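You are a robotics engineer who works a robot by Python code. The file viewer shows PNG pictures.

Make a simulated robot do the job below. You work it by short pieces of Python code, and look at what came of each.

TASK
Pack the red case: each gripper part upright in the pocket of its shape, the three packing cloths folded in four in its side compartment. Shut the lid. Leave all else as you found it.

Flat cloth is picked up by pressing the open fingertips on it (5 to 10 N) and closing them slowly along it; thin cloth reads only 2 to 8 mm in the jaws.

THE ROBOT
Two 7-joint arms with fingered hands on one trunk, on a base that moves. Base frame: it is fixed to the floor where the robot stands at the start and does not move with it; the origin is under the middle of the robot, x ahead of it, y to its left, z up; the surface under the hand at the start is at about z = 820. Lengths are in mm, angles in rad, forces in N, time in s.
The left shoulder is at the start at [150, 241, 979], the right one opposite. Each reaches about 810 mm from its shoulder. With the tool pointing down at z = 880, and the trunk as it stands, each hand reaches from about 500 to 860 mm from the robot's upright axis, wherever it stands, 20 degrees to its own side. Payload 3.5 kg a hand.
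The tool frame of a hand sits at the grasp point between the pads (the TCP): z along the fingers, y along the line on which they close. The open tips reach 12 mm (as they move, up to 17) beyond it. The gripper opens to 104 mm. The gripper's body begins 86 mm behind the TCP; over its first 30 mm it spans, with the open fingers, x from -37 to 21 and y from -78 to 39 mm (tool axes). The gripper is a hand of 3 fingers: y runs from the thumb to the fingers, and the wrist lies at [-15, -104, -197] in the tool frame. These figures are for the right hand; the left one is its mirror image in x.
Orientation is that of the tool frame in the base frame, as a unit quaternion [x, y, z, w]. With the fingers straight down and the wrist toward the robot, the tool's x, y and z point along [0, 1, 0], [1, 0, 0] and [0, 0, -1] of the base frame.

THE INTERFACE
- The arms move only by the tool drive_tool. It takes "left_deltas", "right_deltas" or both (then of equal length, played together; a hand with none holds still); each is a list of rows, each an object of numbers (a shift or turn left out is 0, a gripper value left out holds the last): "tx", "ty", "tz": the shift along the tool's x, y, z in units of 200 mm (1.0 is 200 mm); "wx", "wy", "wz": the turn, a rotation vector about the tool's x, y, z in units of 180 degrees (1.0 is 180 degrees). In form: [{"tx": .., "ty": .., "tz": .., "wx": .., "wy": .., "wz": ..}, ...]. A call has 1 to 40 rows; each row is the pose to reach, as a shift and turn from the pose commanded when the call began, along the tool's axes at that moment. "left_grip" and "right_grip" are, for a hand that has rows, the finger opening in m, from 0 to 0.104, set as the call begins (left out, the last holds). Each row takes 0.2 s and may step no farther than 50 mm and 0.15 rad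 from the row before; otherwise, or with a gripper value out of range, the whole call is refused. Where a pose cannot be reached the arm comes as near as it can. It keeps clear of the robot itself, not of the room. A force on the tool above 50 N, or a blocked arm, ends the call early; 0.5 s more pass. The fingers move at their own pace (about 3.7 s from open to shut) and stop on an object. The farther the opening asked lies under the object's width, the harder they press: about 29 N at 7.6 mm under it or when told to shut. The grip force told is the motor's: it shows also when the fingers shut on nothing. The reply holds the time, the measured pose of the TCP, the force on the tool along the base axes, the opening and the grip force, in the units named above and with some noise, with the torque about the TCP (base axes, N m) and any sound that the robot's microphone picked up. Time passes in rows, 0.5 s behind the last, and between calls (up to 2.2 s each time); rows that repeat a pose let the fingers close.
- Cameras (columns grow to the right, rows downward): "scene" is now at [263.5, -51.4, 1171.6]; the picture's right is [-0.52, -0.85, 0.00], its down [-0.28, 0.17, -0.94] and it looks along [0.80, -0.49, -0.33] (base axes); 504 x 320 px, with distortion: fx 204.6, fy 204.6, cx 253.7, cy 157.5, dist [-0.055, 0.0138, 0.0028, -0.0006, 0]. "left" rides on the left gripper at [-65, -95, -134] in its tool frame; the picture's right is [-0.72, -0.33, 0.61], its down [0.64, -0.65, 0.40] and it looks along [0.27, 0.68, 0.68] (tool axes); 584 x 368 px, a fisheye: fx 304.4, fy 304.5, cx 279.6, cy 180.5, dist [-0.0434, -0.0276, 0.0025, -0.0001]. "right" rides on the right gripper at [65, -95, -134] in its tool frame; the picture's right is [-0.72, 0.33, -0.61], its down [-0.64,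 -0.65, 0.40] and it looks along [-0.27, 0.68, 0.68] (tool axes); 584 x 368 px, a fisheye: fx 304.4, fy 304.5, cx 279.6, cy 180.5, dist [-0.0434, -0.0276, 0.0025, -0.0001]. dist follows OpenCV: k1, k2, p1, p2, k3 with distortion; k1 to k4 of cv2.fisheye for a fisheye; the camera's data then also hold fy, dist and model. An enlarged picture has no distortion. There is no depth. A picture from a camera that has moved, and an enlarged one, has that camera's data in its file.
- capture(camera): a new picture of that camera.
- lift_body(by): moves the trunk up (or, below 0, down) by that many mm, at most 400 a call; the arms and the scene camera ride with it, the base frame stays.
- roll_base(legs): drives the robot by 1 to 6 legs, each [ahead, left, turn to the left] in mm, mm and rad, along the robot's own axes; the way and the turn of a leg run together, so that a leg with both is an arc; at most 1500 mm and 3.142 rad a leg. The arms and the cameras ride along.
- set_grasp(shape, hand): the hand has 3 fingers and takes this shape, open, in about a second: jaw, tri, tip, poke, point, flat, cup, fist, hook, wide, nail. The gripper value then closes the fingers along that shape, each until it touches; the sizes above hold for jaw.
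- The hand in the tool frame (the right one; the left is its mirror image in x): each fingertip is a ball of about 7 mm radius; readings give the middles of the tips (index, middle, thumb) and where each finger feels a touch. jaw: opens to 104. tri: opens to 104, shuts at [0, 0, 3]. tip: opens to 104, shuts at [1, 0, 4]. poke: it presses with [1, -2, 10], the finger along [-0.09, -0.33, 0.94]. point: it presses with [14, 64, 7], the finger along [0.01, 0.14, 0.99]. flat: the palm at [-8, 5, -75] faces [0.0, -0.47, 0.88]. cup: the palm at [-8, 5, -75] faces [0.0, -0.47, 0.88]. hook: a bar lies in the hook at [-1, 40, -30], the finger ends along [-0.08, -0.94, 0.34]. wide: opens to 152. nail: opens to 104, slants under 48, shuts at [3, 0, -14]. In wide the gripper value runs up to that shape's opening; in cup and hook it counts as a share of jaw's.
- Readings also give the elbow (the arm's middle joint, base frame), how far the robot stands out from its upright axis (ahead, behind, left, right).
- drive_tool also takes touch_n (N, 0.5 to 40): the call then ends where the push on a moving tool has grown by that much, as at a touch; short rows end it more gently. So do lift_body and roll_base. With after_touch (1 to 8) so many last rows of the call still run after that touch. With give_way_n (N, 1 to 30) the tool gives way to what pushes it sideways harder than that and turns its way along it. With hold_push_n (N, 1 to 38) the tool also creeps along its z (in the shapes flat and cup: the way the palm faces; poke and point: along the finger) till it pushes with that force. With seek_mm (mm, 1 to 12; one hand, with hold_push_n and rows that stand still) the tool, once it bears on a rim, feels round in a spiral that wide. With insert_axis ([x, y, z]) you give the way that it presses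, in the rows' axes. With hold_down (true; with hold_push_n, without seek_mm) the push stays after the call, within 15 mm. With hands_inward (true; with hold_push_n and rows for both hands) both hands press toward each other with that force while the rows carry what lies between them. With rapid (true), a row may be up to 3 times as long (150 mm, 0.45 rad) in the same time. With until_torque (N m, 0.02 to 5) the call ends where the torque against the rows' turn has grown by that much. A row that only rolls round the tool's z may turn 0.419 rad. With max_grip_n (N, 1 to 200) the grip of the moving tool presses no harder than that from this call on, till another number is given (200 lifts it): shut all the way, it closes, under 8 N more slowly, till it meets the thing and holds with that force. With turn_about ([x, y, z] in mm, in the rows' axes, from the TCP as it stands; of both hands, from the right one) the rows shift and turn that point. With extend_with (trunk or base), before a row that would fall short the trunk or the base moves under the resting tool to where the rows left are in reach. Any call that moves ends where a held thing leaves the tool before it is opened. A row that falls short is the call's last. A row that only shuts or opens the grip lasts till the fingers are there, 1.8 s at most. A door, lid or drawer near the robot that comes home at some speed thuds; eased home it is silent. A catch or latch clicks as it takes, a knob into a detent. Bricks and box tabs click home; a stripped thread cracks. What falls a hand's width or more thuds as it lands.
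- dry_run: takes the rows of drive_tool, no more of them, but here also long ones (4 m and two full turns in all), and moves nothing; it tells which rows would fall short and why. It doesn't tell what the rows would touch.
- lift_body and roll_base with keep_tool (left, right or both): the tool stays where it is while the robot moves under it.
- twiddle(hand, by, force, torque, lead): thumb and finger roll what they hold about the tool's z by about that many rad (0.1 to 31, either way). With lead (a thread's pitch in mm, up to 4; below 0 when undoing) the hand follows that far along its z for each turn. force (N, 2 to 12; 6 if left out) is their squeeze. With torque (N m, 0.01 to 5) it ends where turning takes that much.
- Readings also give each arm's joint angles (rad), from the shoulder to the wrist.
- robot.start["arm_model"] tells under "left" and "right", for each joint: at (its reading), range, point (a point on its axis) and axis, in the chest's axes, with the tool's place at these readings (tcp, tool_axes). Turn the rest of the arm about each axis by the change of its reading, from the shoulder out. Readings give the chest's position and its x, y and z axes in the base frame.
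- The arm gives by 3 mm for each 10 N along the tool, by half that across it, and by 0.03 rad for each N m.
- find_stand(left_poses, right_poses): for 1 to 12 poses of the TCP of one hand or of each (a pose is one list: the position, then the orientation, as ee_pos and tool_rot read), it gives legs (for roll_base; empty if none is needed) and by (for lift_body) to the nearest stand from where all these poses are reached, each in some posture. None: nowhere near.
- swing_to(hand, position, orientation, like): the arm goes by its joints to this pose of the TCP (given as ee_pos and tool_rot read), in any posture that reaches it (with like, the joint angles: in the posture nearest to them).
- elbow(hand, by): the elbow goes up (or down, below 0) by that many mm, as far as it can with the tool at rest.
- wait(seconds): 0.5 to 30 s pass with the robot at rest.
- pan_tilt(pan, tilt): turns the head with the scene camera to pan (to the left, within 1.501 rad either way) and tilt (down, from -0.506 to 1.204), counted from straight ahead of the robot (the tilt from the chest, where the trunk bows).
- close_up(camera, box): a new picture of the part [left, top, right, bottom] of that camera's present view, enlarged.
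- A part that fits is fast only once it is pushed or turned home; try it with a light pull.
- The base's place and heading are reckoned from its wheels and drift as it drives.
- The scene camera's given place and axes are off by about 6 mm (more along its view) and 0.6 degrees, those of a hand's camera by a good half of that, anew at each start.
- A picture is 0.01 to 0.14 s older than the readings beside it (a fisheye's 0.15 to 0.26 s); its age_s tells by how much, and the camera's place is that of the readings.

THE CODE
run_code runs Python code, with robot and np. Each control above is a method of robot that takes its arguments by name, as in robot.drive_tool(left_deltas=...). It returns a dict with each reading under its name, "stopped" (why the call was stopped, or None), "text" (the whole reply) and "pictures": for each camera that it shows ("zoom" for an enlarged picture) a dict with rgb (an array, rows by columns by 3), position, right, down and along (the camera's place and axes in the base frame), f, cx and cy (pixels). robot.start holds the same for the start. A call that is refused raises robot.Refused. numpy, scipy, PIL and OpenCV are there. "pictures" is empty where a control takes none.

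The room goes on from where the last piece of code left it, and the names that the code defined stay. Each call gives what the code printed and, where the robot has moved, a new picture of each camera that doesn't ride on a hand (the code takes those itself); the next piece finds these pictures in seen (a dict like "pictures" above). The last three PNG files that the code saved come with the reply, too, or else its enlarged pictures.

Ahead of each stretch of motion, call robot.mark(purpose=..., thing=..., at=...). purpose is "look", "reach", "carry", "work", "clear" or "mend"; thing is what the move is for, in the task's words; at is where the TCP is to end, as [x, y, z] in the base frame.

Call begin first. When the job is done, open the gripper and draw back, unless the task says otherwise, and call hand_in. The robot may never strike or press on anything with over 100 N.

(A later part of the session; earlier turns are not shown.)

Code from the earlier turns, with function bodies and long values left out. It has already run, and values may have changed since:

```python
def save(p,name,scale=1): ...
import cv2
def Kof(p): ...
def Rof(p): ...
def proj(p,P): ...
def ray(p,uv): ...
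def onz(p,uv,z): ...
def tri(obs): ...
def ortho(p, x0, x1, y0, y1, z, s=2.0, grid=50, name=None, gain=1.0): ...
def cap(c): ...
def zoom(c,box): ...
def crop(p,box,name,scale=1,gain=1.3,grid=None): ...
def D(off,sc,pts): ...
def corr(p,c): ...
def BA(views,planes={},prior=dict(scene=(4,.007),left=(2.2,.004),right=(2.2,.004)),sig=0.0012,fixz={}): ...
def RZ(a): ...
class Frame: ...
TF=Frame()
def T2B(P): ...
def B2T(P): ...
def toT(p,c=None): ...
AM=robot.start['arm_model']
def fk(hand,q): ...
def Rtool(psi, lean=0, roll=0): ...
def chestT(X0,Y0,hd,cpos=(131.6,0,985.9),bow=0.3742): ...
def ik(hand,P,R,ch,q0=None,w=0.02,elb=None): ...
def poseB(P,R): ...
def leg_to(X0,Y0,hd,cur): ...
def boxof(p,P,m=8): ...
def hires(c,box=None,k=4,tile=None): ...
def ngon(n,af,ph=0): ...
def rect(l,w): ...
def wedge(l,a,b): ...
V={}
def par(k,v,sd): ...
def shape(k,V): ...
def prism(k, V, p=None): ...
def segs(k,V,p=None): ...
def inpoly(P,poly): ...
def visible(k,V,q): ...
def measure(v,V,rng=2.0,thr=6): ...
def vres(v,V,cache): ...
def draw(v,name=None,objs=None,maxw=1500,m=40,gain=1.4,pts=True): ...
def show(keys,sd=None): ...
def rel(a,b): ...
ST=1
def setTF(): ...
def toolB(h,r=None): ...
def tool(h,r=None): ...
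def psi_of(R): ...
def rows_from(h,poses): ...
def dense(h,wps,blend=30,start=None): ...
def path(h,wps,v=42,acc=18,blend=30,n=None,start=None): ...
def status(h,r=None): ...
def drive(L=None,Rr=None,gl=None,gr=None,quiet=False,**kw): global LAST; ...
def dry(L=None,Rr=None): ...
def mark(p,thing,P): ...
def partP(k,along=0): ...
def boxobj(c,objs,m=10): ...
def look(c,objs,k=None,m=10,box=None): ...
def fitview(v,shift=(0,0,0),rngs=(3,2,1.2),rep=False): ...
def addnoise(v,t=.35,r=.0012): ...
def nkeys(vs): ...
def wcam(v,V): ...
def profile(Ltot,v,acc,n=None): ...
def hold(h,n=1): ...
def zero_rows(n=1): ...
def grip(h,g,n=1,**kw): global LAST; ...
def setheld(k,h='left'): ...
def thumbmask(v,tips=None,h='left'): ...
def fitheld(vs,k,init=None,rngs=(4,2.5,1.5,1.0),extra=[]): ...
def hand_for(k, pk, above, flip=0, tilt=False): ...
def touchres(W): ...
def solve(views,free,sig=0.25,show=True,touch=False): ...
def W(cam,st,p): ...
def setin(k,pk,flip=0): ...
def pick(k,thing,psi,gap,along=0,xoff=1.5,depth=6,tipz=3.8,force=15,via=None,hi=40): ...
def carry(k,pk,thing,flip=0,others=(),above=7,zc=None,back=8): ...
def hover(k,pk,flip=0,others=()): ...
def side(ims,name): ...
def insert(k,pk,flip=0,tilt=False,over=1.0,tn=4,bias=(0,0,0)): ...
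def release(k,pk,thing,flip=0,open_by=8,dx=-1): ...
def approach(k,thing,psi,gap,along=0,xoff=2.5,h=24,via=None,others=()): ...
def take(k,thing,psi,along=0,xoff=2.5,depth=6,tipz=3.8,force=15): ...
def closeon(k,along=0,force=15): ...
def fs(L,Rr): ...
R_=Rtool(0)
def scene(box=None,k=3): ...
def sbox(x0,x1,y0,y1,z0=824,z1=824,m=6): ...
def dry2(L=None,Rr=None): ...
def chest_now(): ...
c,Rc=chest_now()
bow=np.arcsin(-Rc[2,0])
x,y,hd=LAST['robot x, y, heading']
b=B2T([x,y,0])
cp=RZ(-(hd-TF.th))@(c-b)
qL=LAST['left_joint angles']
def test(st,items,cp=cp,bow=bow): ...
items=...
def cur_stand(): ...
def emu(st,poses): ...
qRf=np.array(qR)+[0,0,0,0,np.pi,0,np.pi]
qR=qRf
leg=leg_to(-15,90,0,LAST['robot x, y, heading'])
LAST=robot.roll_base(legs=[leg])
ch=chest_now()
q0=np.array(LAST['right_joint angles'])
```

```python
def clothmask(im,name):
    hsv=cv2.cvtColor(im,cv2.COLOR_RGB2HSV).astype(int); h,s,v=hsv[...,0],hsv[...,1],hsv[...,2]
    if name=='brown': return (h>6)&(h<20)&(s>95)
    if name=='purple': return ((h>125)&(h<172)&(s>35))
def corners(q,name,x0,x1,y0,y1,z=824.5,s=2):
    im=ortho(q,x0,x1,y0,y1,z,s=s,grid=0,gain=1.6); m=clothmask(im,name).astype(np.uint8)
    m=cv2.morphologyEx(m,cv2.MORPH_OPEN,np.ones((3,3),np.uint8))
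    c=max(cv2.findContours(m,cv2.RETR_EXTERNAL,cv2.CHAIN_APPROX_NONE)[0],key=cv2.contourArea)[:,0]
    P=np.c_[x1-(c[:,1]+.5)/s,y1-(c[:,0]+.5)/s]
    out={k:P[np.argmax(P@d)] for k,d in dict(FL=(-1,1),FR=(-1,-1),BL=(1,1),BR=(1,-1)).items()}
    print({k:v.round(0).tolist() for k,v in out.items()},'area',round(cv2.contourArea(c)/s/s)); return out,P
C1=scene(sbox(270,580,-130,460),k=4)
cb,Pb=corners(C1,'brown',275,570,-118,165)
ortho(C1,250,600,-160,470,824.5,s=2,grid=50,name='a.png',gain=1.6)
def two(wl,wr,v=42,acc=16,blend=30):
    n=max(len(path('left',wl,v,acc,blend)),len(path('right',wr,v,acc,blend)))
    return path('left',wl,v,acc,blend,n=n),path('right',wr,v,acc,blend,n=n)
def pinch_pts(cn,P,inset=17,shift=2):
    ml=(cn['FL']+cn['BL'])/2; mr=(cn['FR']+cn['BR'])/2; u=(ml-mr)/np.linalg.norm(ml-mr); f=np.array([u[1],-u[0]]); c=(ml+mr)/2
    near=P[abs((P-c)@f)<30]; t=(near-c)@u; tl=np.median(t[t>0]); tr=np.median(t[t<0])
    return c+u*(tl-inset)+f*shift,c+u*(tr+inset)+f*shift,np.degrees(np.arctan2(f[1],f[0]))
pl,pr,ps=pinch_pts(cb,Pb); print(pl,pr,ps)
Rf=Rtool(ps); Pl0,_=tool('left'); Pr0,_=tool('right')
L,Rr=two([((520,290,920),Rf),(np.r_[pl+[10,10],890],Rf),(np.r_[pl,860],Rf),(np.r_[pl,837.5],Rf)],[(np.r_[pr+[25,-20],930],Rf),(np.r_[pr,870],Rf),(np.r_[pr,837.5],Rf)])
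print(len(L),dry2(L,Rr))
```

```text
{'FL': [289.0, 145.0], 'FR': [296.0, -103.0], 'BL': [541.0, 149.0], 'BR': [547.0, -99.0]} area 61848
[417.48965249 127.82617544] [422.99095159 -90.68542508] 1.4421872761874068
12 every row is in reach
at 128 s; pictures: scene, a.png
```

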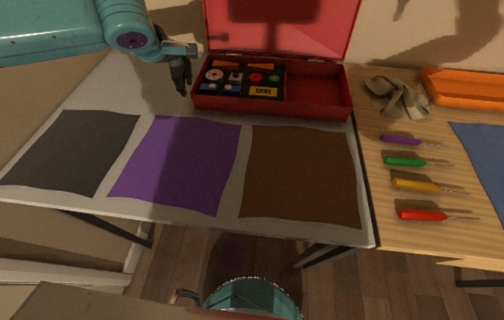

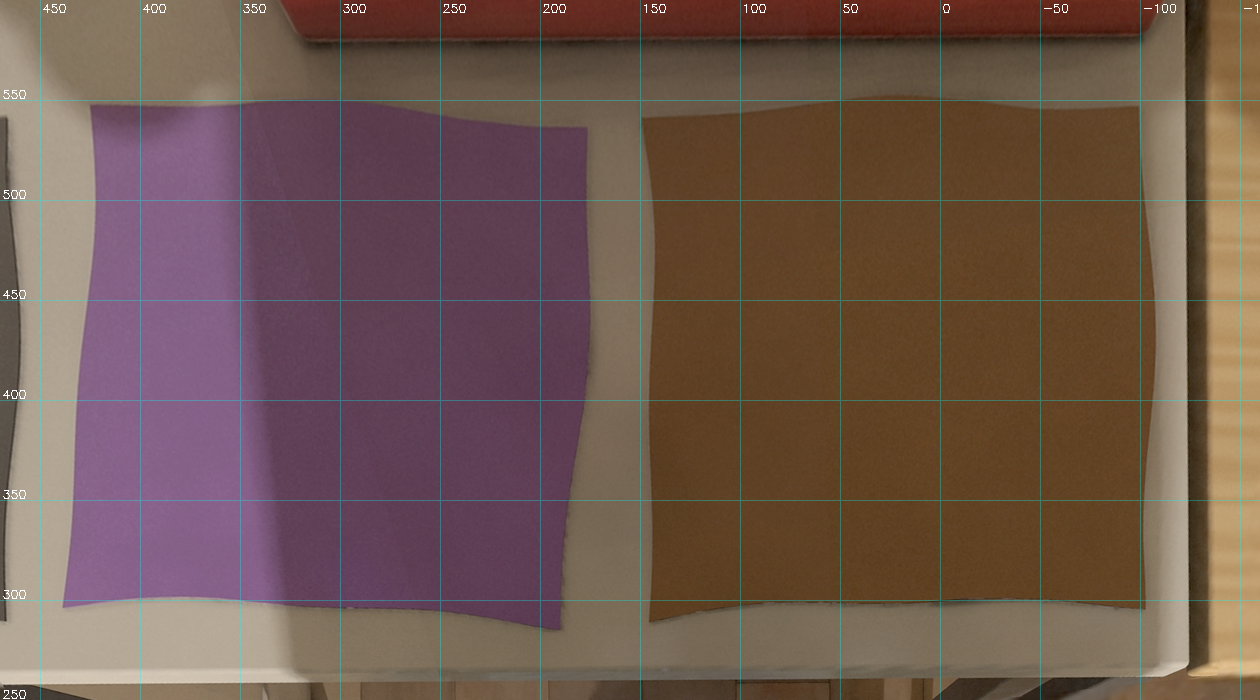

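```python
L,Rr=two([((520,290,920),Rf),(np.r_[pl+[10,10],890],Rf),(np.r_[pl,860],Rf),(np.r_[pl,838],Rf)],[(np.r_[pr+[25,-20],930],Rf),(np.r_[pr,870],Rf),(np.r_[pr,838],Rf)],v=36,acc=12)
mark('reach','brown packing cloth',np.r_[pl,835])
drive(L,Rr,gl=50,gr=50)
def still(hands,n,gl=None,gr=None,**kw):
    global LAST
    a={h+'_deltas':zero_rows(n) for h in hands}
    if gl is not None: a['left_grip']=gl/1000
    if gr is not None: a['right_grip']=gr/1000
    LAST=robot.drive_tool(**a,**kw)
    for h in hands: status(h)
    return LAST
if not LAST['stopped']:
    mark('work','brown packing cloth',np.r_[pl,835])
    still(['left','right'],4,hold_push_n=7,max_grip_n=25)
def handpics(name='a.png',hands=('left','right'),box=None):
    ims=[]
    for h in hands:
        z=zoom(h,box or ([190,120,430,350] if h=='left' else [130,120,370,350])); ims.append(crop(z,[0,0,600,600],None,1.25,gain=1.7))
    side(ims,name)
handpics()
```

```text
t=131.4 left P=[417.2 127.7 837.7] psi=1.5 zax=[-0.002  0.001 -1.   ] F=[ 0.2 -0.3  0.3] gap=49.0 gf=0.0 tips=[[-6.1, 31.3, 3.5], [10.7, 31.4, 3.8], [0.0, -32.4, 3.0]] elbow=[ 372.  410. 1081.] q=[1.72, 0.36, -1.78, 2.22, 0.77, -1.66, 1.93] stop=None
    ["left joints allow a turn about the tool's z of: [1.222, -1.222]", "right joints allow a turn about the tool's z of: [5.061, -0.873]"]
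t=131.4 right P=[422.5 -90.6 837.9] psi=1.5 zax=[-0.002 -0.003 -1.   ] F=[-0.4 -0.2  0.7] gap=49.3 gf=0.0 tips=[[6.2, 32.4, 4.6], [-11.1, 32.0, 4.2], [-0.3, -32.9, 2.7]] elbow=[ 280. -378. 1099.] q=[1.79, 0.94, -1.89, 2.44, -2.48, 1.37, -1.5] stop=None
    ["left joints allow a turn about the tool's z of: [1.222, -1.222]", "right joints allow a turn about the tool's z of: [5.061, -0.873]"]
t=132.7 left P=[417.6 127.4 832.6] psi=1.5 zax=[ 0.003  0.001 -1.   ] F=[0.7 0.9 8.4] gap=49.3 gf=0.1 tips=[[-6.1, 31.3, 3.5], [10.7, 31.4, 3.8], [0.0, -32.4, 3.0]] elbow=[ 372.  409. 1077.] q=[1.7, 0.35, -1.79, 2.22, 0.75, -1.66, 1.94] stop=None
    ['left_mean force: [0.34, 0.21, 3.94]', 'right_mean force: [0.03, -0.53, 2.37]', "left joints allow a turn about the tool's z of: [1.222, -1.222]", "right joints allow a turn about the tool's z of: [5.061, -0.873]"]
t=132.7 right P=[422.2 -90.5 832.5] psi=1.5 zax=[ 0.002 -0.004 -1.   ] F=[ 0.3 -1.1  6.2] gap=49.6 gf=0.0 tips=[[6.2, 32.4, 4.6], [-11.1, 32.0, 4.2], [-0.3, -32.9, 2.7]] elbow=[ 280. -377. 1096.] q=[1.77, 0.94, -1.9, 2.44, -2.5, 1.37, -1.5] stop=None
    ['left_mean force: [0.34, 0.21, 3.94]', 'right_mean force: [0.03, -0.53, 2.37]', "left joints allow a turn about the tool's z of: [1.222, -1.222]", "right joints allow a turn about the tool's z of: [5.061, -0.873]"]
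at 133 s; pictures: scene, a.png
```

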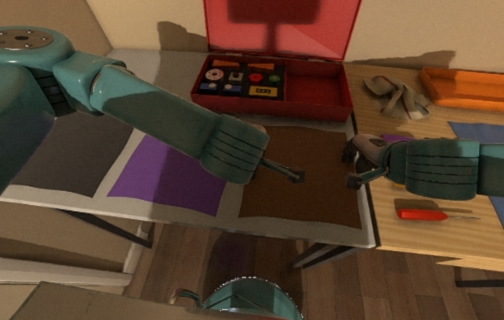

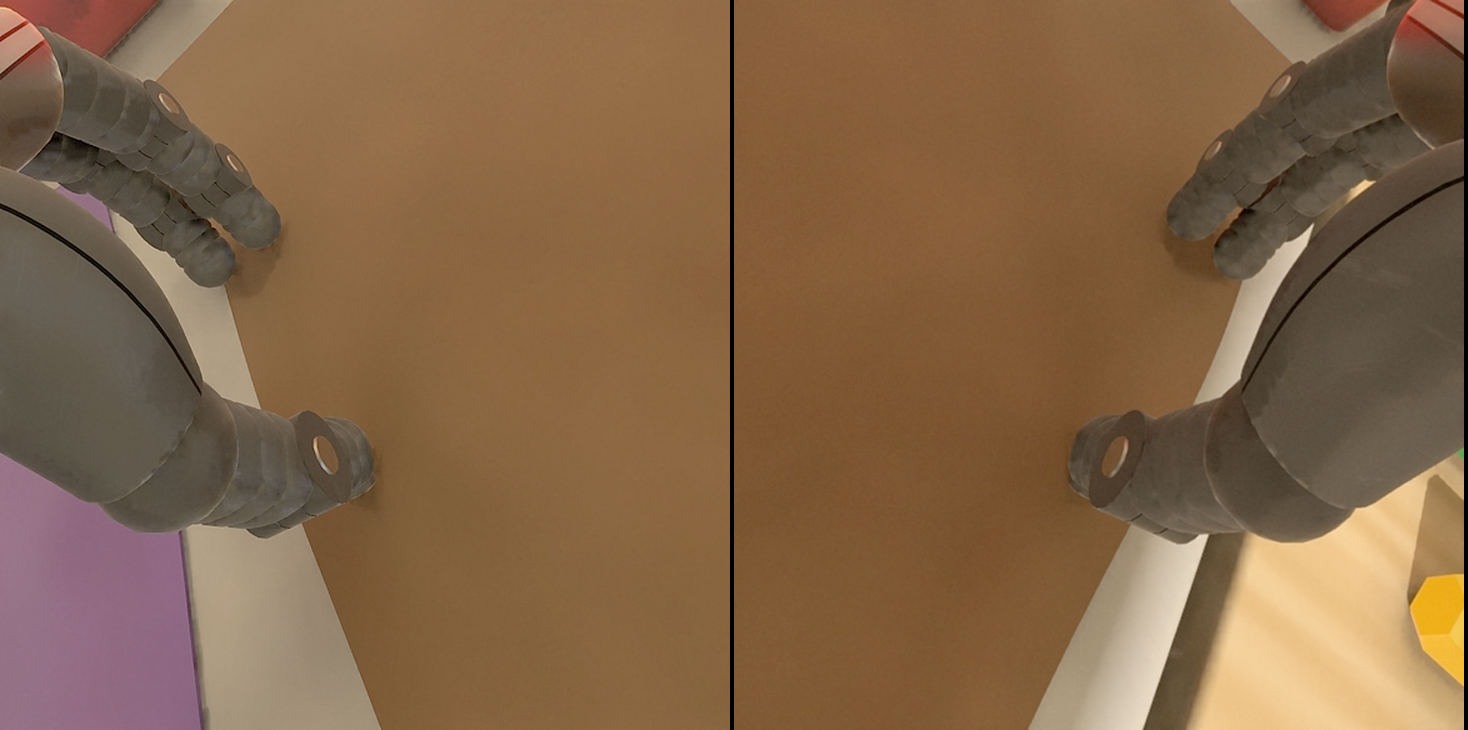

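```python
print(LAST['left_ft_torque'],LAST['right_ft_torque'])
still(['left','right'],10,gl=0,gr=0,hold_push_n=7)
print(LAST['left_ft_torque'],LAST['right_ft_torque'])
handpics()
```

```text
[0.03, 0.02, 0.01] [0.04, 0.1, 0.05]
t=137.2 left P=[416.9 126.9 836.1] psi=1.4 zax=[ 0.002 -0.001 -1.   ] F=[-1.5 -0.4  8.1] gap=0.0 gf=25.4 tips=[[-5.3, 2.5, 4.2], [10.5, -0.1, 2.4], [-0.8, -11.0, 3.6]] elbow=[ 372.  410. 1078.] q=[1.71, 0.36, -1.78, 2.22, 0.76, -1.66, 1.93] stop=None
    ['left_mean force: [-0.89, -0.51, 7.94]', 'right_mean force: [-1.27, 1.11, 6.99]', "left joints allow a turn about the tool's z of: [1.222, -1.222]", "right joints allow a turn about the tool's z of: [5.061, -0.873]"]
t=137.2 right P=[421.8 -89.1 834.4] psi=1.6 zax=[ 0.  0. -1.] F=[-1.   0.2  6.5] gap=0.0 gf=24.8 tips=[[6.9, 0.9, 3.5], [-13.3, 1.1, 2.9], [-1.4, -10.1, 3.4]] elbow=[ 281. -376. 1096.] q=[1.78, 0.94, -1.9, 2.44, -2.5, 1.37, -1.5] stop=None
    ['left_mean force: [-0.89, -0.51, 7.94]', 'right_mean force: [-1.27, 1.11, 6.99]', "left joints allow a turn about the tool's z of: [1.222, -1.222]", "right joints allow a turn about the tool's z of: [5.061, -0.873]"]
[0.0, 0.06, 0.0] [0.12, 0.01, 0.05]
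at 137 s; pictures: scene, a.png
```

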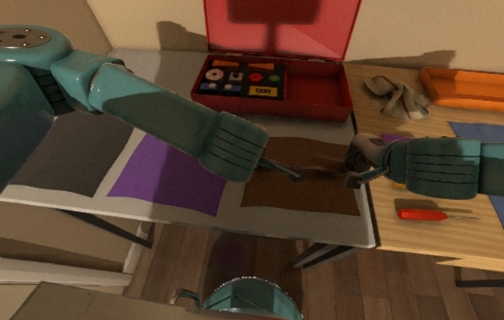

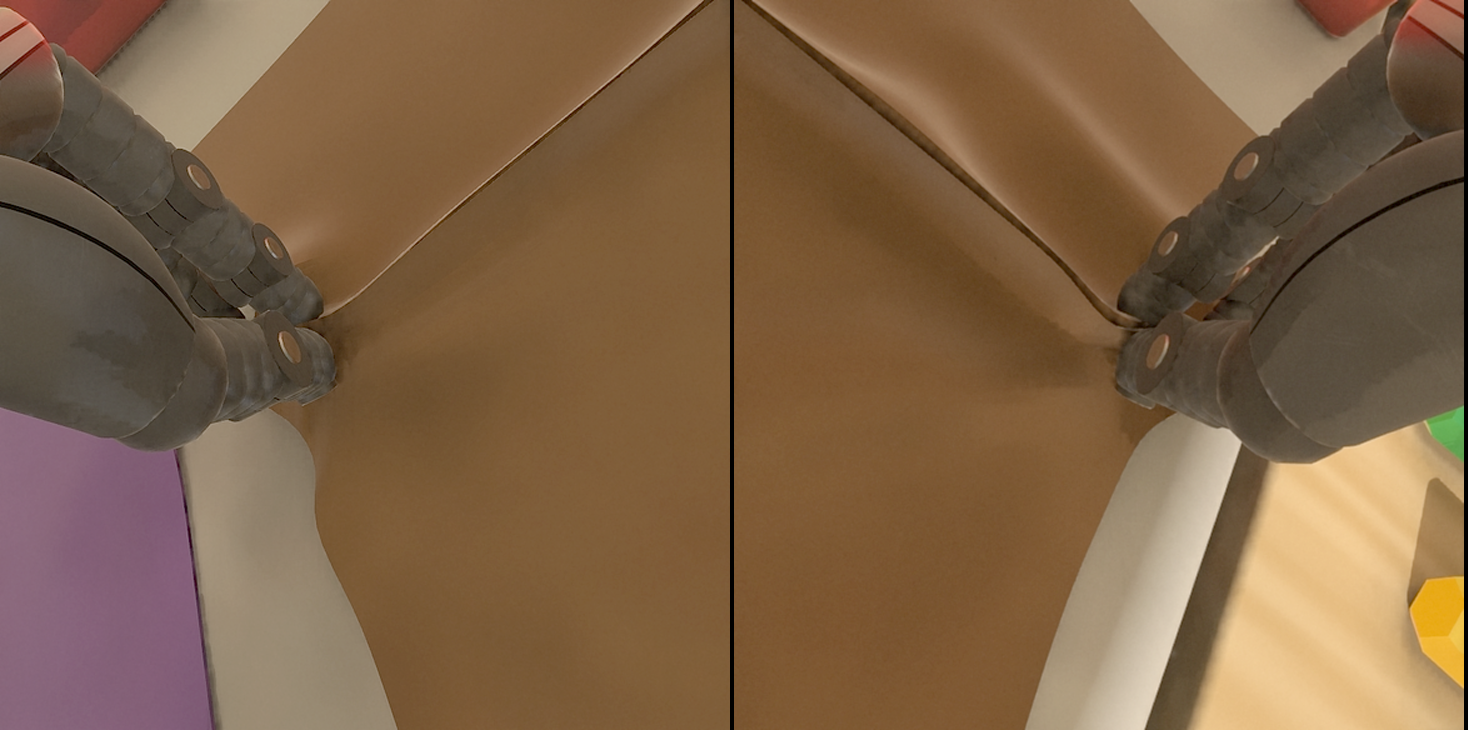

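```python
C2=scene(sbox(270,580,-130,200),k=4); ortho(C2,250,600,-160,200,824.5,s=2,grid=50,name='b.png',gain=1.6)
Pl0,Rl0=tool('left'); Pr0,Rr0=tool('right')
mark('work','brown packing cloth',Pl0+[110,0,125])
L,Rr=two([(Pl0+[8,0,50],Rf)],[(Pr0+[8,0,50],Rf)],v=16,acc=8)
drive(L,Rr)
handpics(box=None)
```

```text
t=138.7 left P=[425.  127.4 882.5] psi=1.5 zax=[-0.002  0.001 -1.   ] F=[-0.1 -2.1 -0.4] gap=0.0 gf=25.3 tips=[[-5.3, 2.5, 4.2], [10.5, -0.1, 2.4], [-1.1, -10.2, 3.4]] elbow=[ 372.  414. 1103.] q=[1.78, 0.37, -1.67, 2.23, 0.89, -1.7, 1.87] stop=None
    ["left joints allow a turn about the tool's z of: [4.538, -1.222]", "right joints allow a turn about the tool's z of: [5.061, -0.873]"]
t=138.7 right P=[430.4 -90.5 881.1] psi=1.5 zax=[-0.002 -0.003 -1.   ] F=[-0.2  2.1 -0.4] gap=0.0 gf=25.2 tips=[[6.9, 0.9, 3.5], [-10.0, 1.0, 2.2], [-0.2, -9.9, 2.5]] elbow=[ 277. -380. 1120.] q=[1.89, 0.95, -1.8, 2.45, -2.31, 1.4, -1.57] stop=None
    ["left joints allow a turn about the tool's z of: [4.538, -1.222]", "right joints allow a turn about the tool's z of: [5.061, -0.873]"]
at 139 s; pictures: scene, b.png, a.png
```

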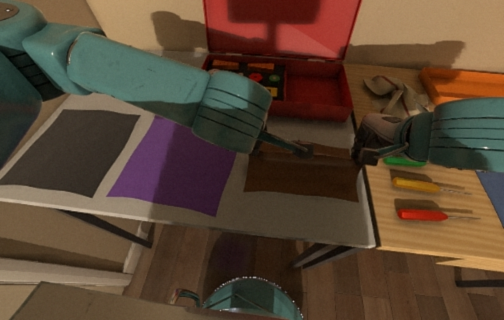

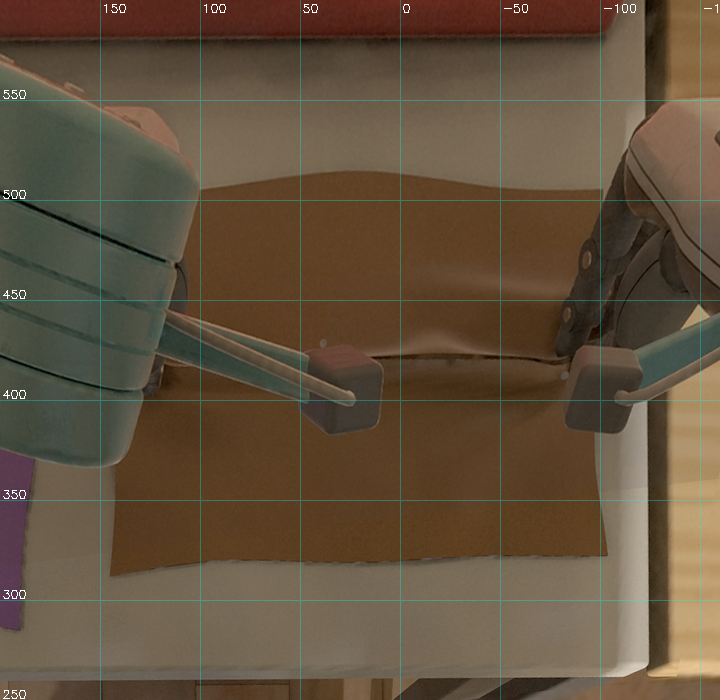

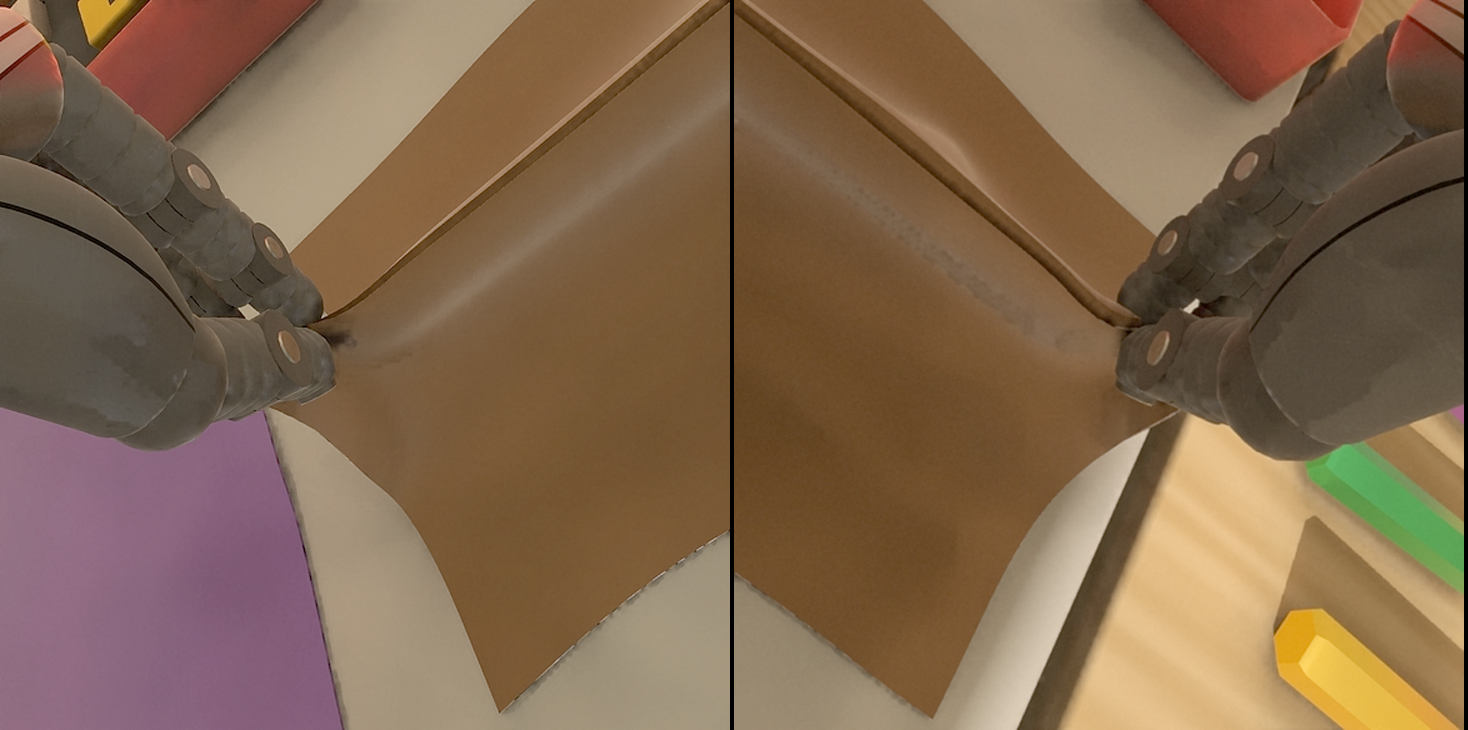

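```python
Pl0,Rl0=tool('left'); Pr0,Rr0=tool('right')
L,Rr=two([(Pl0+[25,-.5,45],Rf),(Pl0+[70,-1,72],Rf),(Pl0+[110,-1,72],Rf)],[(Pr0+[25,.5,46],Rf),(Pr0+[70,1,73],Rf),(Pr0+[110,1,73],Rf)],v=20,acc=8,blend=25)
drive(L,Rr)
C2=scene(sbox(400,600,-140,200,824,1000),k=4); crop(C2,C2['box'],'b.png',1.5,gain=1.6)
handpics()
```

```text
t=141.2 left P=[534.9 126.8 954.9] psi=1.5 zax=[-0.002  0.001 -1.   ] F=[-0.5 -1.4  0. ] gap=0.0 gf=24.5 tips=[[-5.3, 2.5, 4.2], [10.5, -0.1, 2.4], [-1.1, -10.2, 3.4]] elbow=[ 371.  412. 1142.] q=[1.91, 0.37, -1.56, 1.82, 1.05, -1.54, 1.48] stop=None
    ["left joints allow a turn about the tool's z of: [2.618, -1.92]", "right joints allow a turn about the tool's z of: [5.411, -0.698]"]
t=141.2 right P=[539.9 -89.9 954.6] psi=1.5 zax=[-0.003  0.007 -1.   ] F=[-1.2  0.9  0.4] gap=0.0 gf=24.8 tips=[[6.9, 0.9, 3.5], [-10.0, 1.0, 2.2], [-0.2, -9.9, 2.5]] elbow=[ 300. -353. 1155.] q=[2.02, 0.83, -1.7, 2.0, -2.01, 1.29, -1.91] stop=None
    ["left joints allow a turn about the tool's z of: [2.618, -1.92]", "right joints allow a turn about the tool's z of: [5.411, -0.698]"]
at 142 s; pictures: scene, b.png, a.png
```

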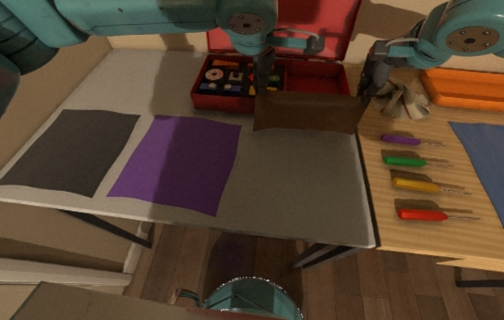

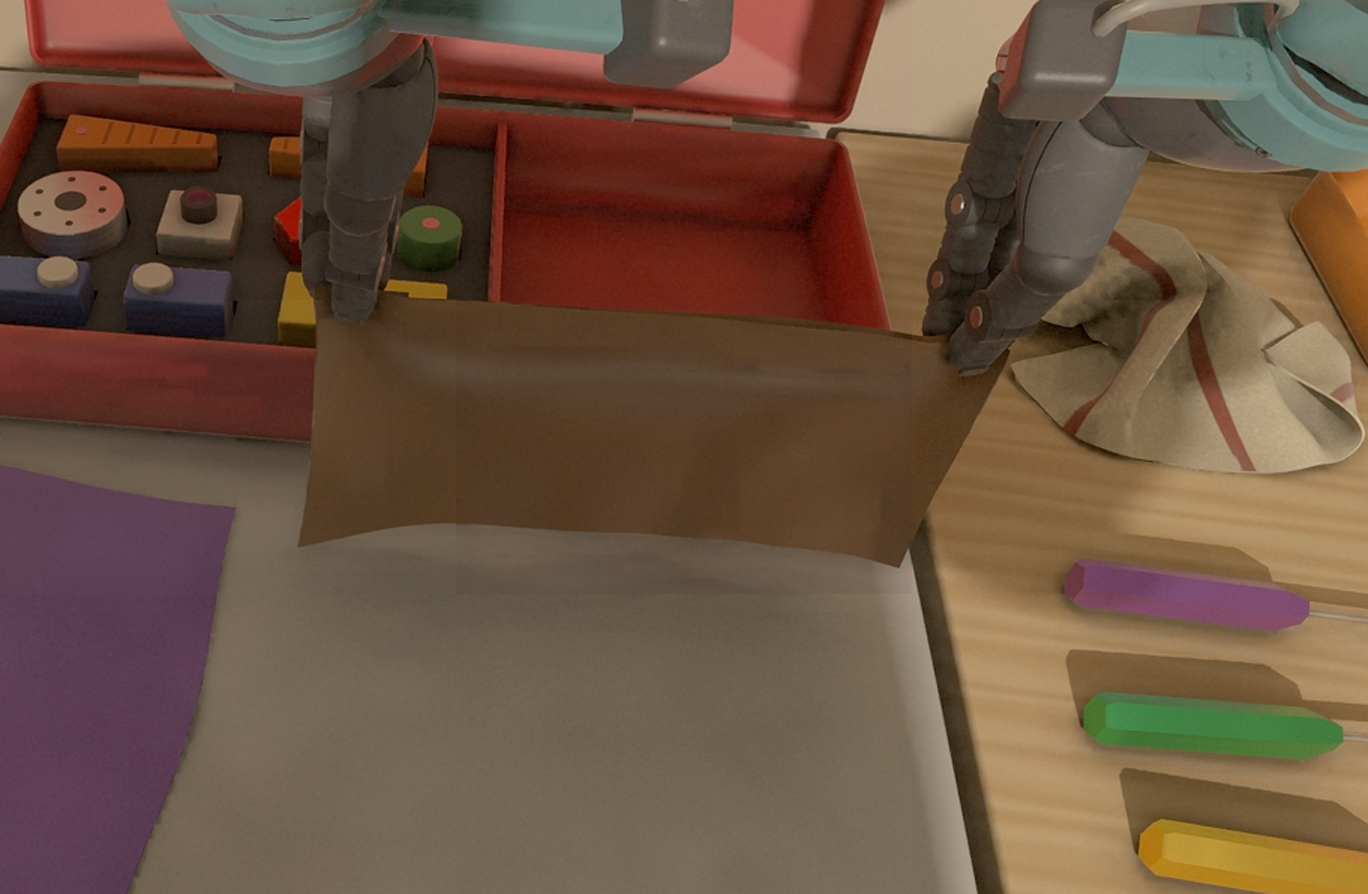

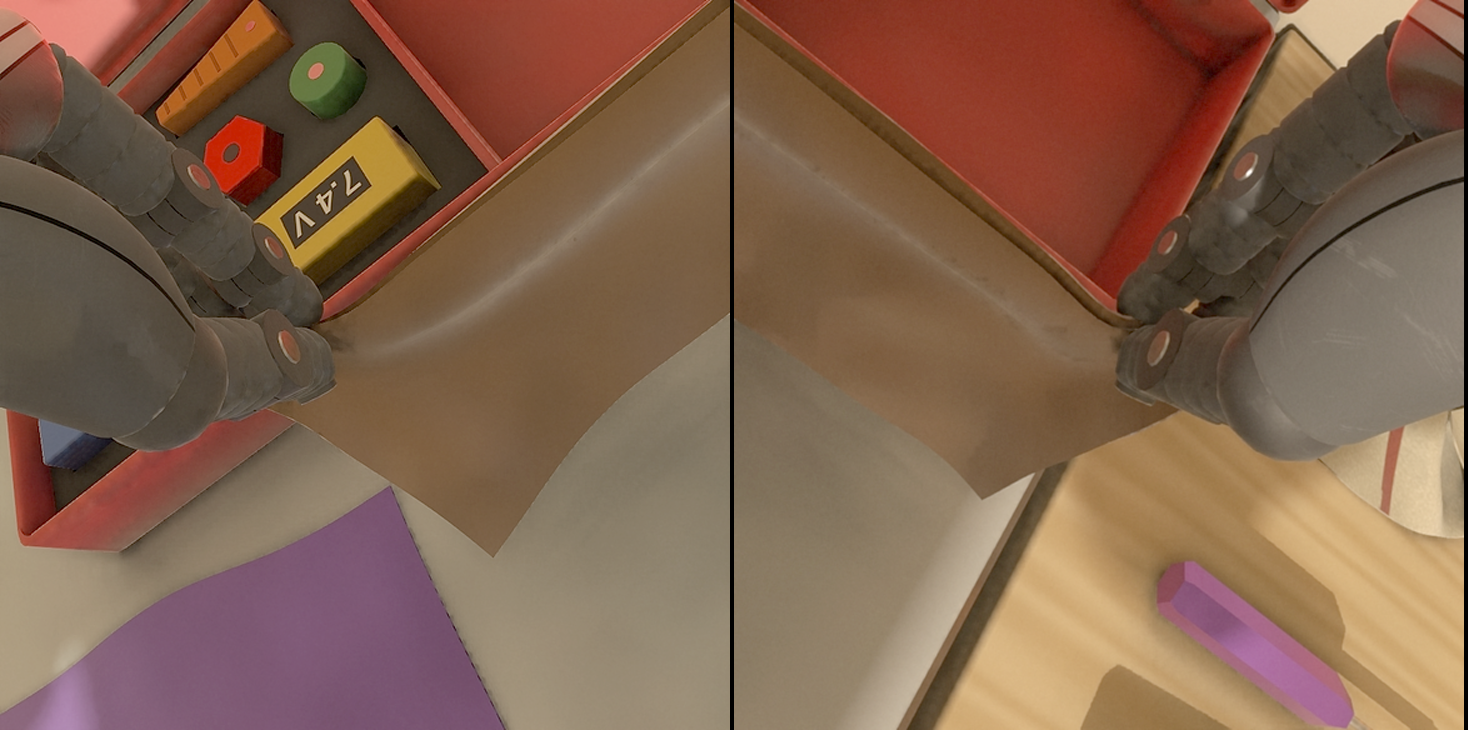

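```python
def wz(c,box): return wcam(dict(cam=c,st=ST,p=zoom(c,box)),V)
zl=wz('left',[190,120,430,350]); zr=wz('right',[130,120,370,350])
s=D(C2['box'][:2],1.5,dict(l=(299,546),r=(900,567)))
print(tri([(C2,s['l']),(zl,np.array([493,557])/1.25)]),tri([(C2,s['r']),(zr,np.array([982-734,499])/1.25)]))
l=cap('left');r_=cap('right'); side([crop(l,[0,0,584,368],None,1.3,1.6),crop(r_,[0,0,584,368],None,1.3,1.6)],'a.png')
```

```text
(array([491.09827407, 141.58977961, 855.19256316]), [0.2, 0.2]) (array([ 515.93682804, -102.70004273,  851.40787311]), [0.1, 0.1])
at 142 s; pictures: a.png
```

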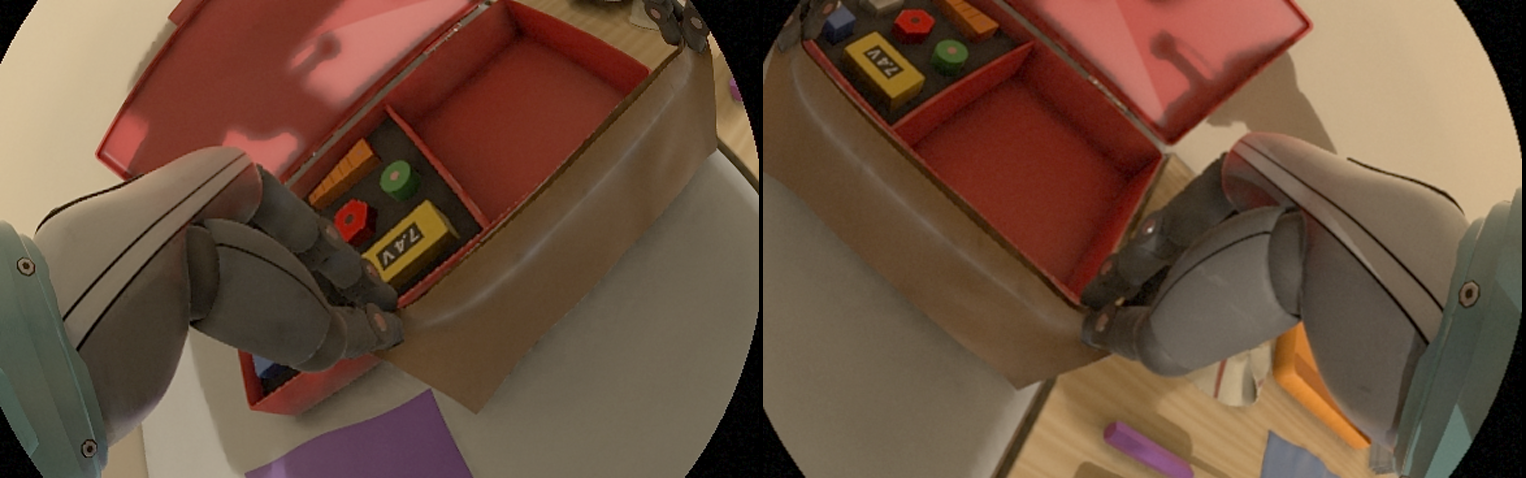

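```python
Pl0,_=tool('left'); Pr0,_=tool('right')
way=[(556,942),(553,923),(500,922),(470,903),(442,875),(422,850),(413,841)]
wl=[((x,Pl0[1],z),Rf) for x,z in way]; wr=[((x+5,Pr0[1],z),Rf) for x,z in way]
L,Rr=two(wl,wr,v=16,acc=8,blend=14); print(len(L),dry2(L,Rr))
if 'every row' in dry2(L,Rr):
    mark('work','brown packing cloth',wl[-1][0]); drive(L,Rr)
    C2=scene(sbox(330,600,-140,200,824,860),k=4); ortho(C2,300,600,-160,200,826,s=2.5,grid=50,name='b.png',gain=1.6)
    handpics(box=None)
```

```text
17 every row is in reach
t=145.7 left P=[413.3 126.3 841. ] psi=1.5 zax=[ 0.003 -0.002 -1.   ] F=[ 1.1 -2.6  2.7] gap=0.0 gf=24.8 tips=[[-5.3, 2.5, 4.2], [10.5, -1.6, 1.4], [-1.1, -10.2, 3.4]] elbow=[ 371.  409. 1075.] q=[1.69, 0.36, -1.76, 2.24, 0.76, -1.69, 1.93] stop=None
    ["left joints allow a turn about the tool's z of: [1.396, -1.222]", "right joints allow a turn about the tool's z of: [5.061, -0.873]"]
t=145.7 right P=[418.8 -90.1 840.2] psi=1.4 zax=[ 0.007  0.    -1.   ] F=[0.6 2.  0.7] gap=0.0 gf=25.4 tips=[[6.9, 0.9, 3.5], [-10.0, 1.0, 2.2], [-0.2, -9.9, 2.5]] elbow=[ 278. -378. 1097.] q=[1.77, 0.94, -1.88, 2.46, -2.5, 1.39, -1.49] stop=None
    ["left joints allow a turn about the tool's z of: [1.396, -1.222]", "right joints allow a turn about the tool's z of: [5.061, -0.873]"]
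at 146 s; pictures: scene, b.png, a.png
```

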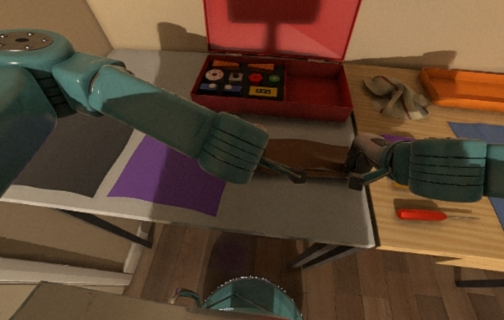

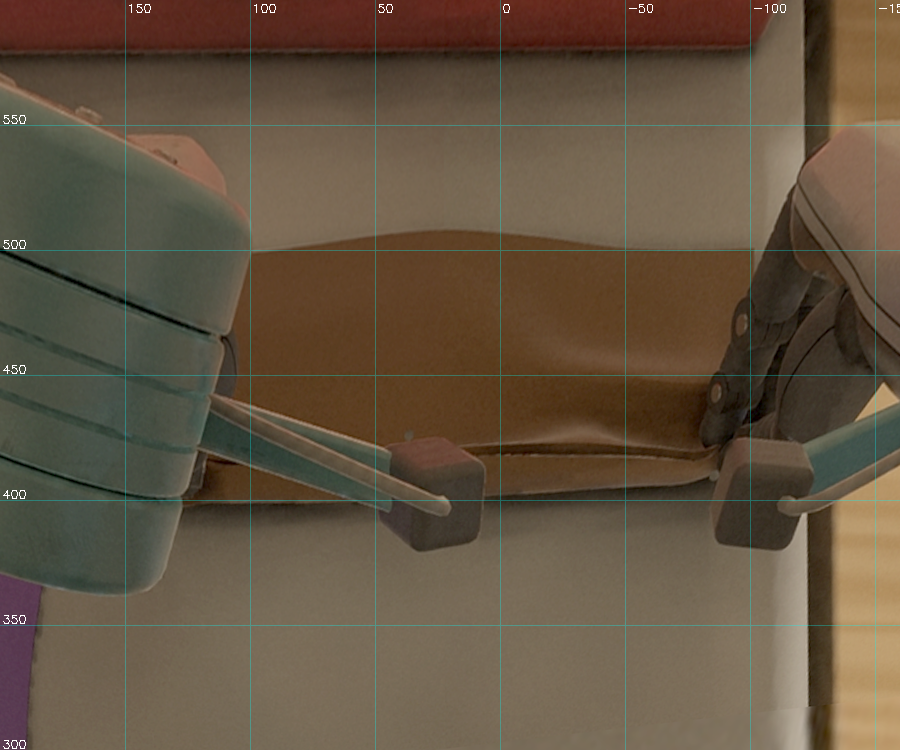

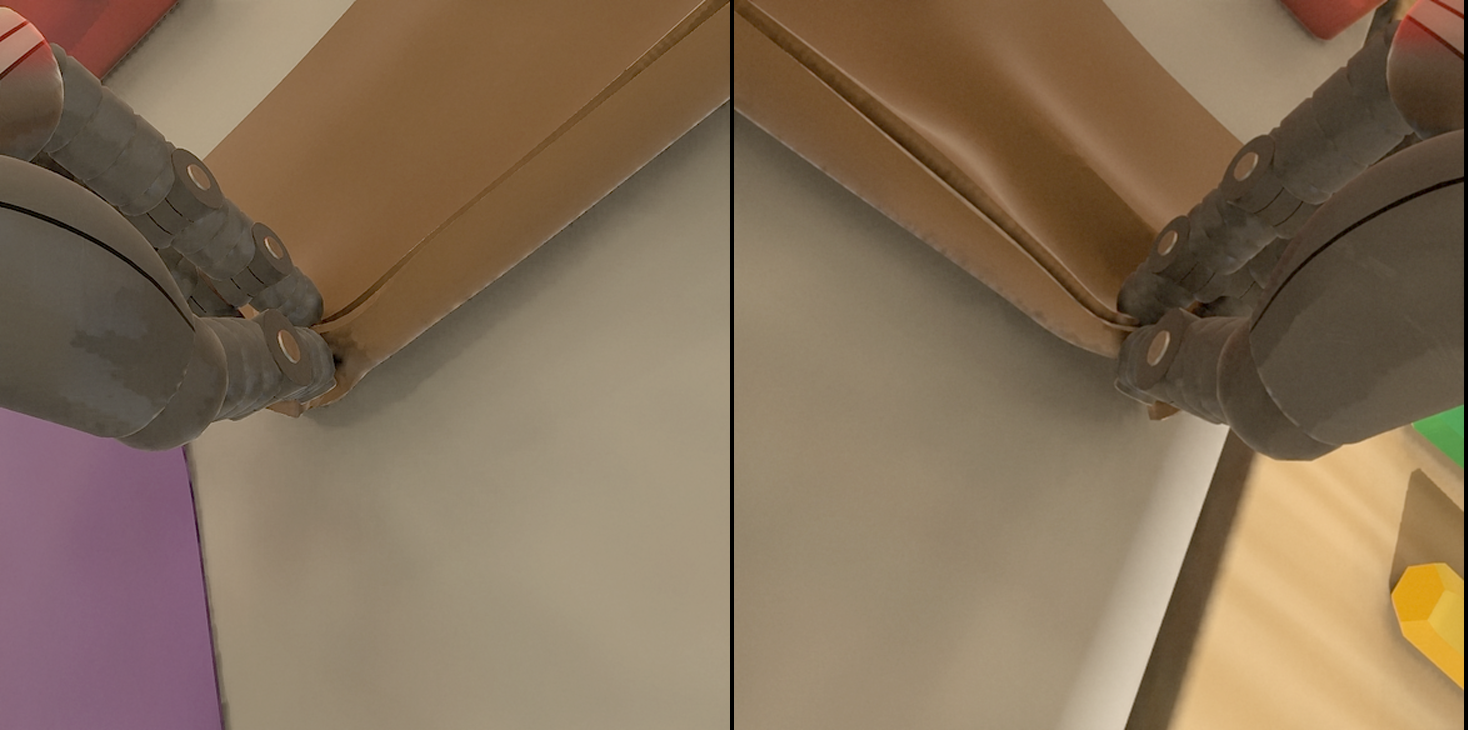

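```python
Pl0,_=tool('left'); Pr0,_=tool('right')
mark('clear','brown packing cloth',Pl0+[0,0,40])
dz=[0,0,0,0,0,1,3,8,18,30,38,40]
drive([(Pl0+[0,0,z],Rf) for z in dz],[(Pr0+[0,0,z],Rf) for z in dz],gl=50,gr=50)
C2=scene(sbox(330,600,-140,200,824,860),k=4); ortho(C2,300,600,-160,200,826,s=2.5,grid=50,name='b.png',gain=1.6)
def widepics(name='a.png'):
    ims=[]
    for h in('left','right'):
        z=zoom(h,[170,60,500,368] if h=='left' else [60,60,390,368]); ims.append(crop(z,[0,0,600,600],None,1.3,gain=1.7))
    side(ims,name)
widepics()
```

```text
t=148.6 left P=[413.5 126.7 880.1] psi=1.5 zax=[ 0.002 -0.001 -1.   ] F=[ 0.1 -0.3 -0.7] gap=49.6 gf=0.0 tips=[[-5.9, 32.0, 3.7], [11.2, 31.9, 3.6], [-0.1, -32.9, 3.1]] elbow=[ 373.  410. 1100.] q=[1.77, 0.36, -1.68, 2.26, 0.88, -1.72, 1.91] stop=None
    ["left joints allow a turn about the tool's z of: [4.538, -1.222]", "right joints allow a turn about the tool's z of: [5.061, -0.873]"]
t=148.6 right P=[418.9 -89.7 880.3] psi=1.4 zax=[-0.001 -0.002 -1.   ] F=[-0.3 -0.3 -0.3] gap=49.6 gf=0.0 tips=[[5.7, 32.1, 3.8], [-10.7, 31.6, 4.8], [-0.4, -32.9, 3.8]] elbow=[ 275. -381. 1118.] q=[1.86, 0.96, -1.8, 2.49, -2.33, 1.43, -1.54] stop=None
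    ["left joints allow a turn about the tool's z of: [4.538, -1.222]", "right joints allow a turn about the tool's z of: [5.061, -0.873]"]
at 149 s; pictures: scene, b.png, a.png
```

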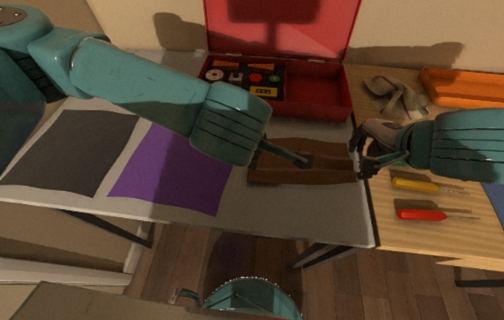

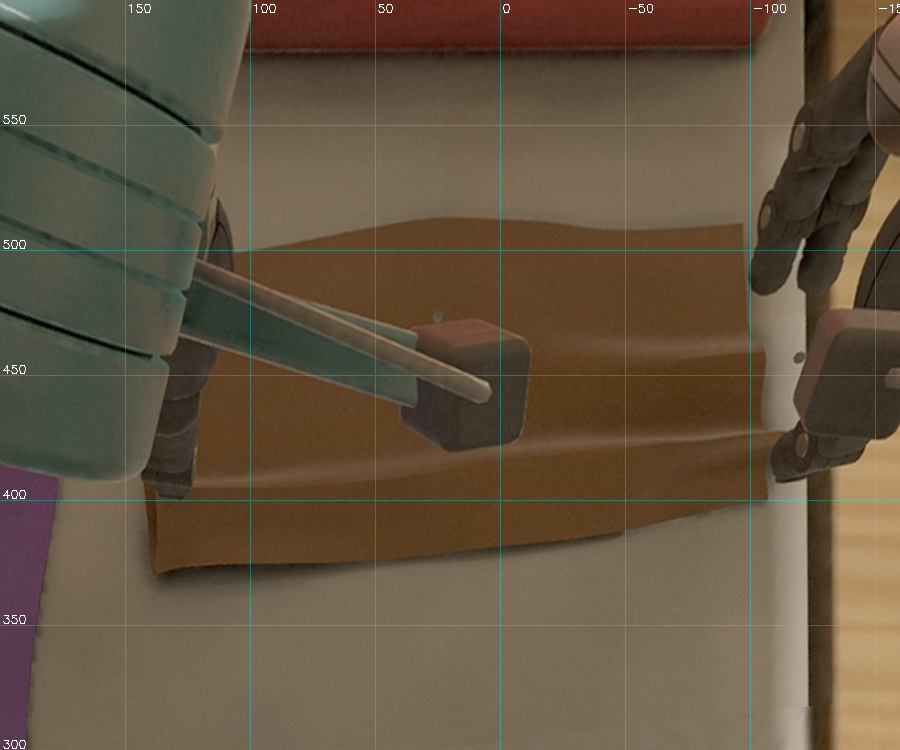

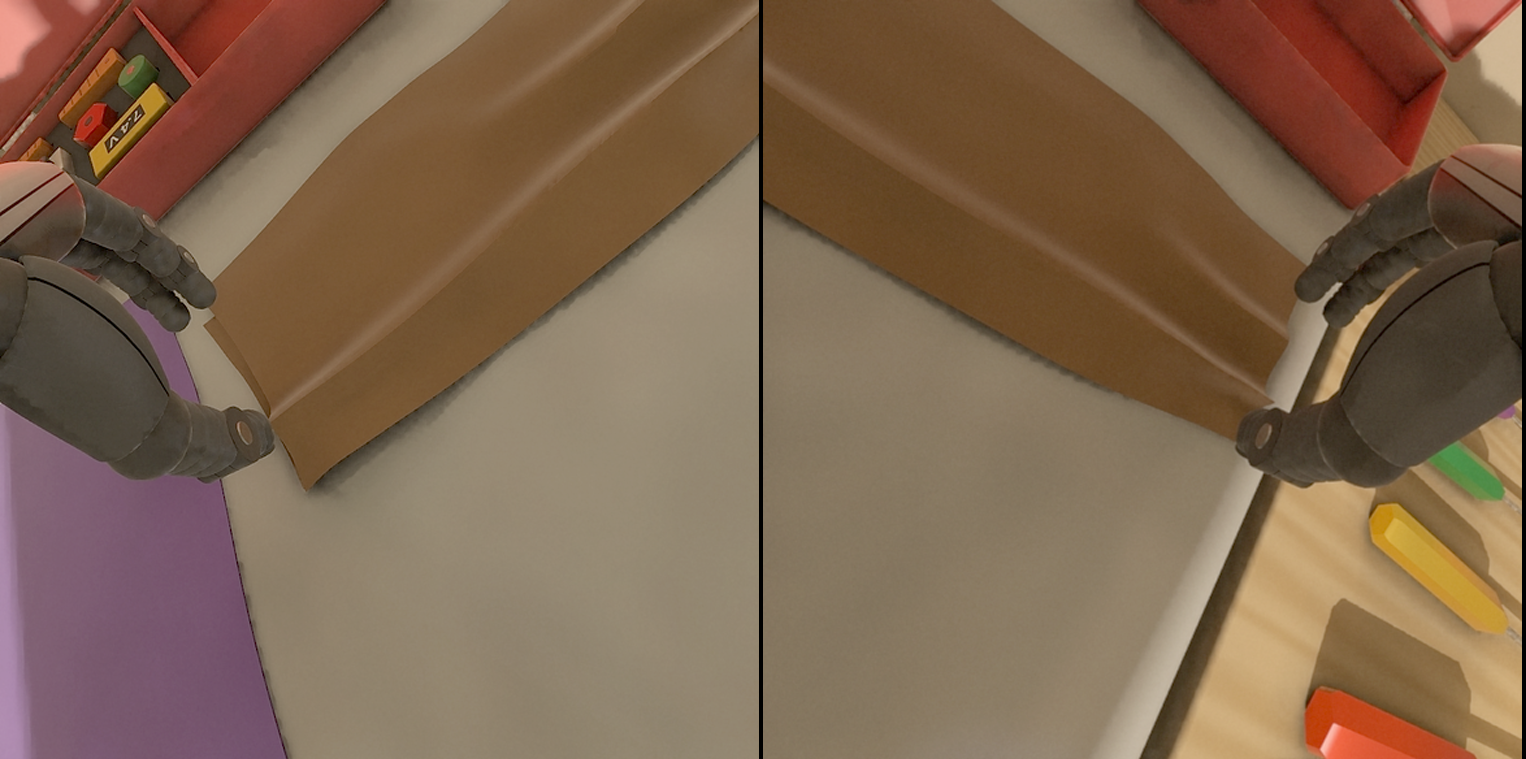

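```python
def hcam(c,box,k=4): return wcam(dict(cam=c,st=ST,p=hires(c,box,k=k)),V)
HLc=hcam('left',[200,120,480,340],k=4); HRc=hcam('right',[80,100,360,340],k=4)
ortho(HLc,350,530,0,170,825,s=5,grid=20,name='a.png',gain=1.8)
ortho(HRc,350,530,-130,40,825,s=5,grid=20,name='b.png',gain=1.8)
p=cap('right'); q=wcam(dict(cam='right',st=ST,p=p),V); print(proj(q,np.array([[372,140,826],[500,140,826.]])))
crop(HLc,[950,650,1450,1200],'c.png',2,gain=1.8,grid=50)
```

```text
[[-14.0355522   91.18137128]
 [ 91.42773412  21.05318973]]
at 149 s; pictures: a.png, b.png, c.png
```

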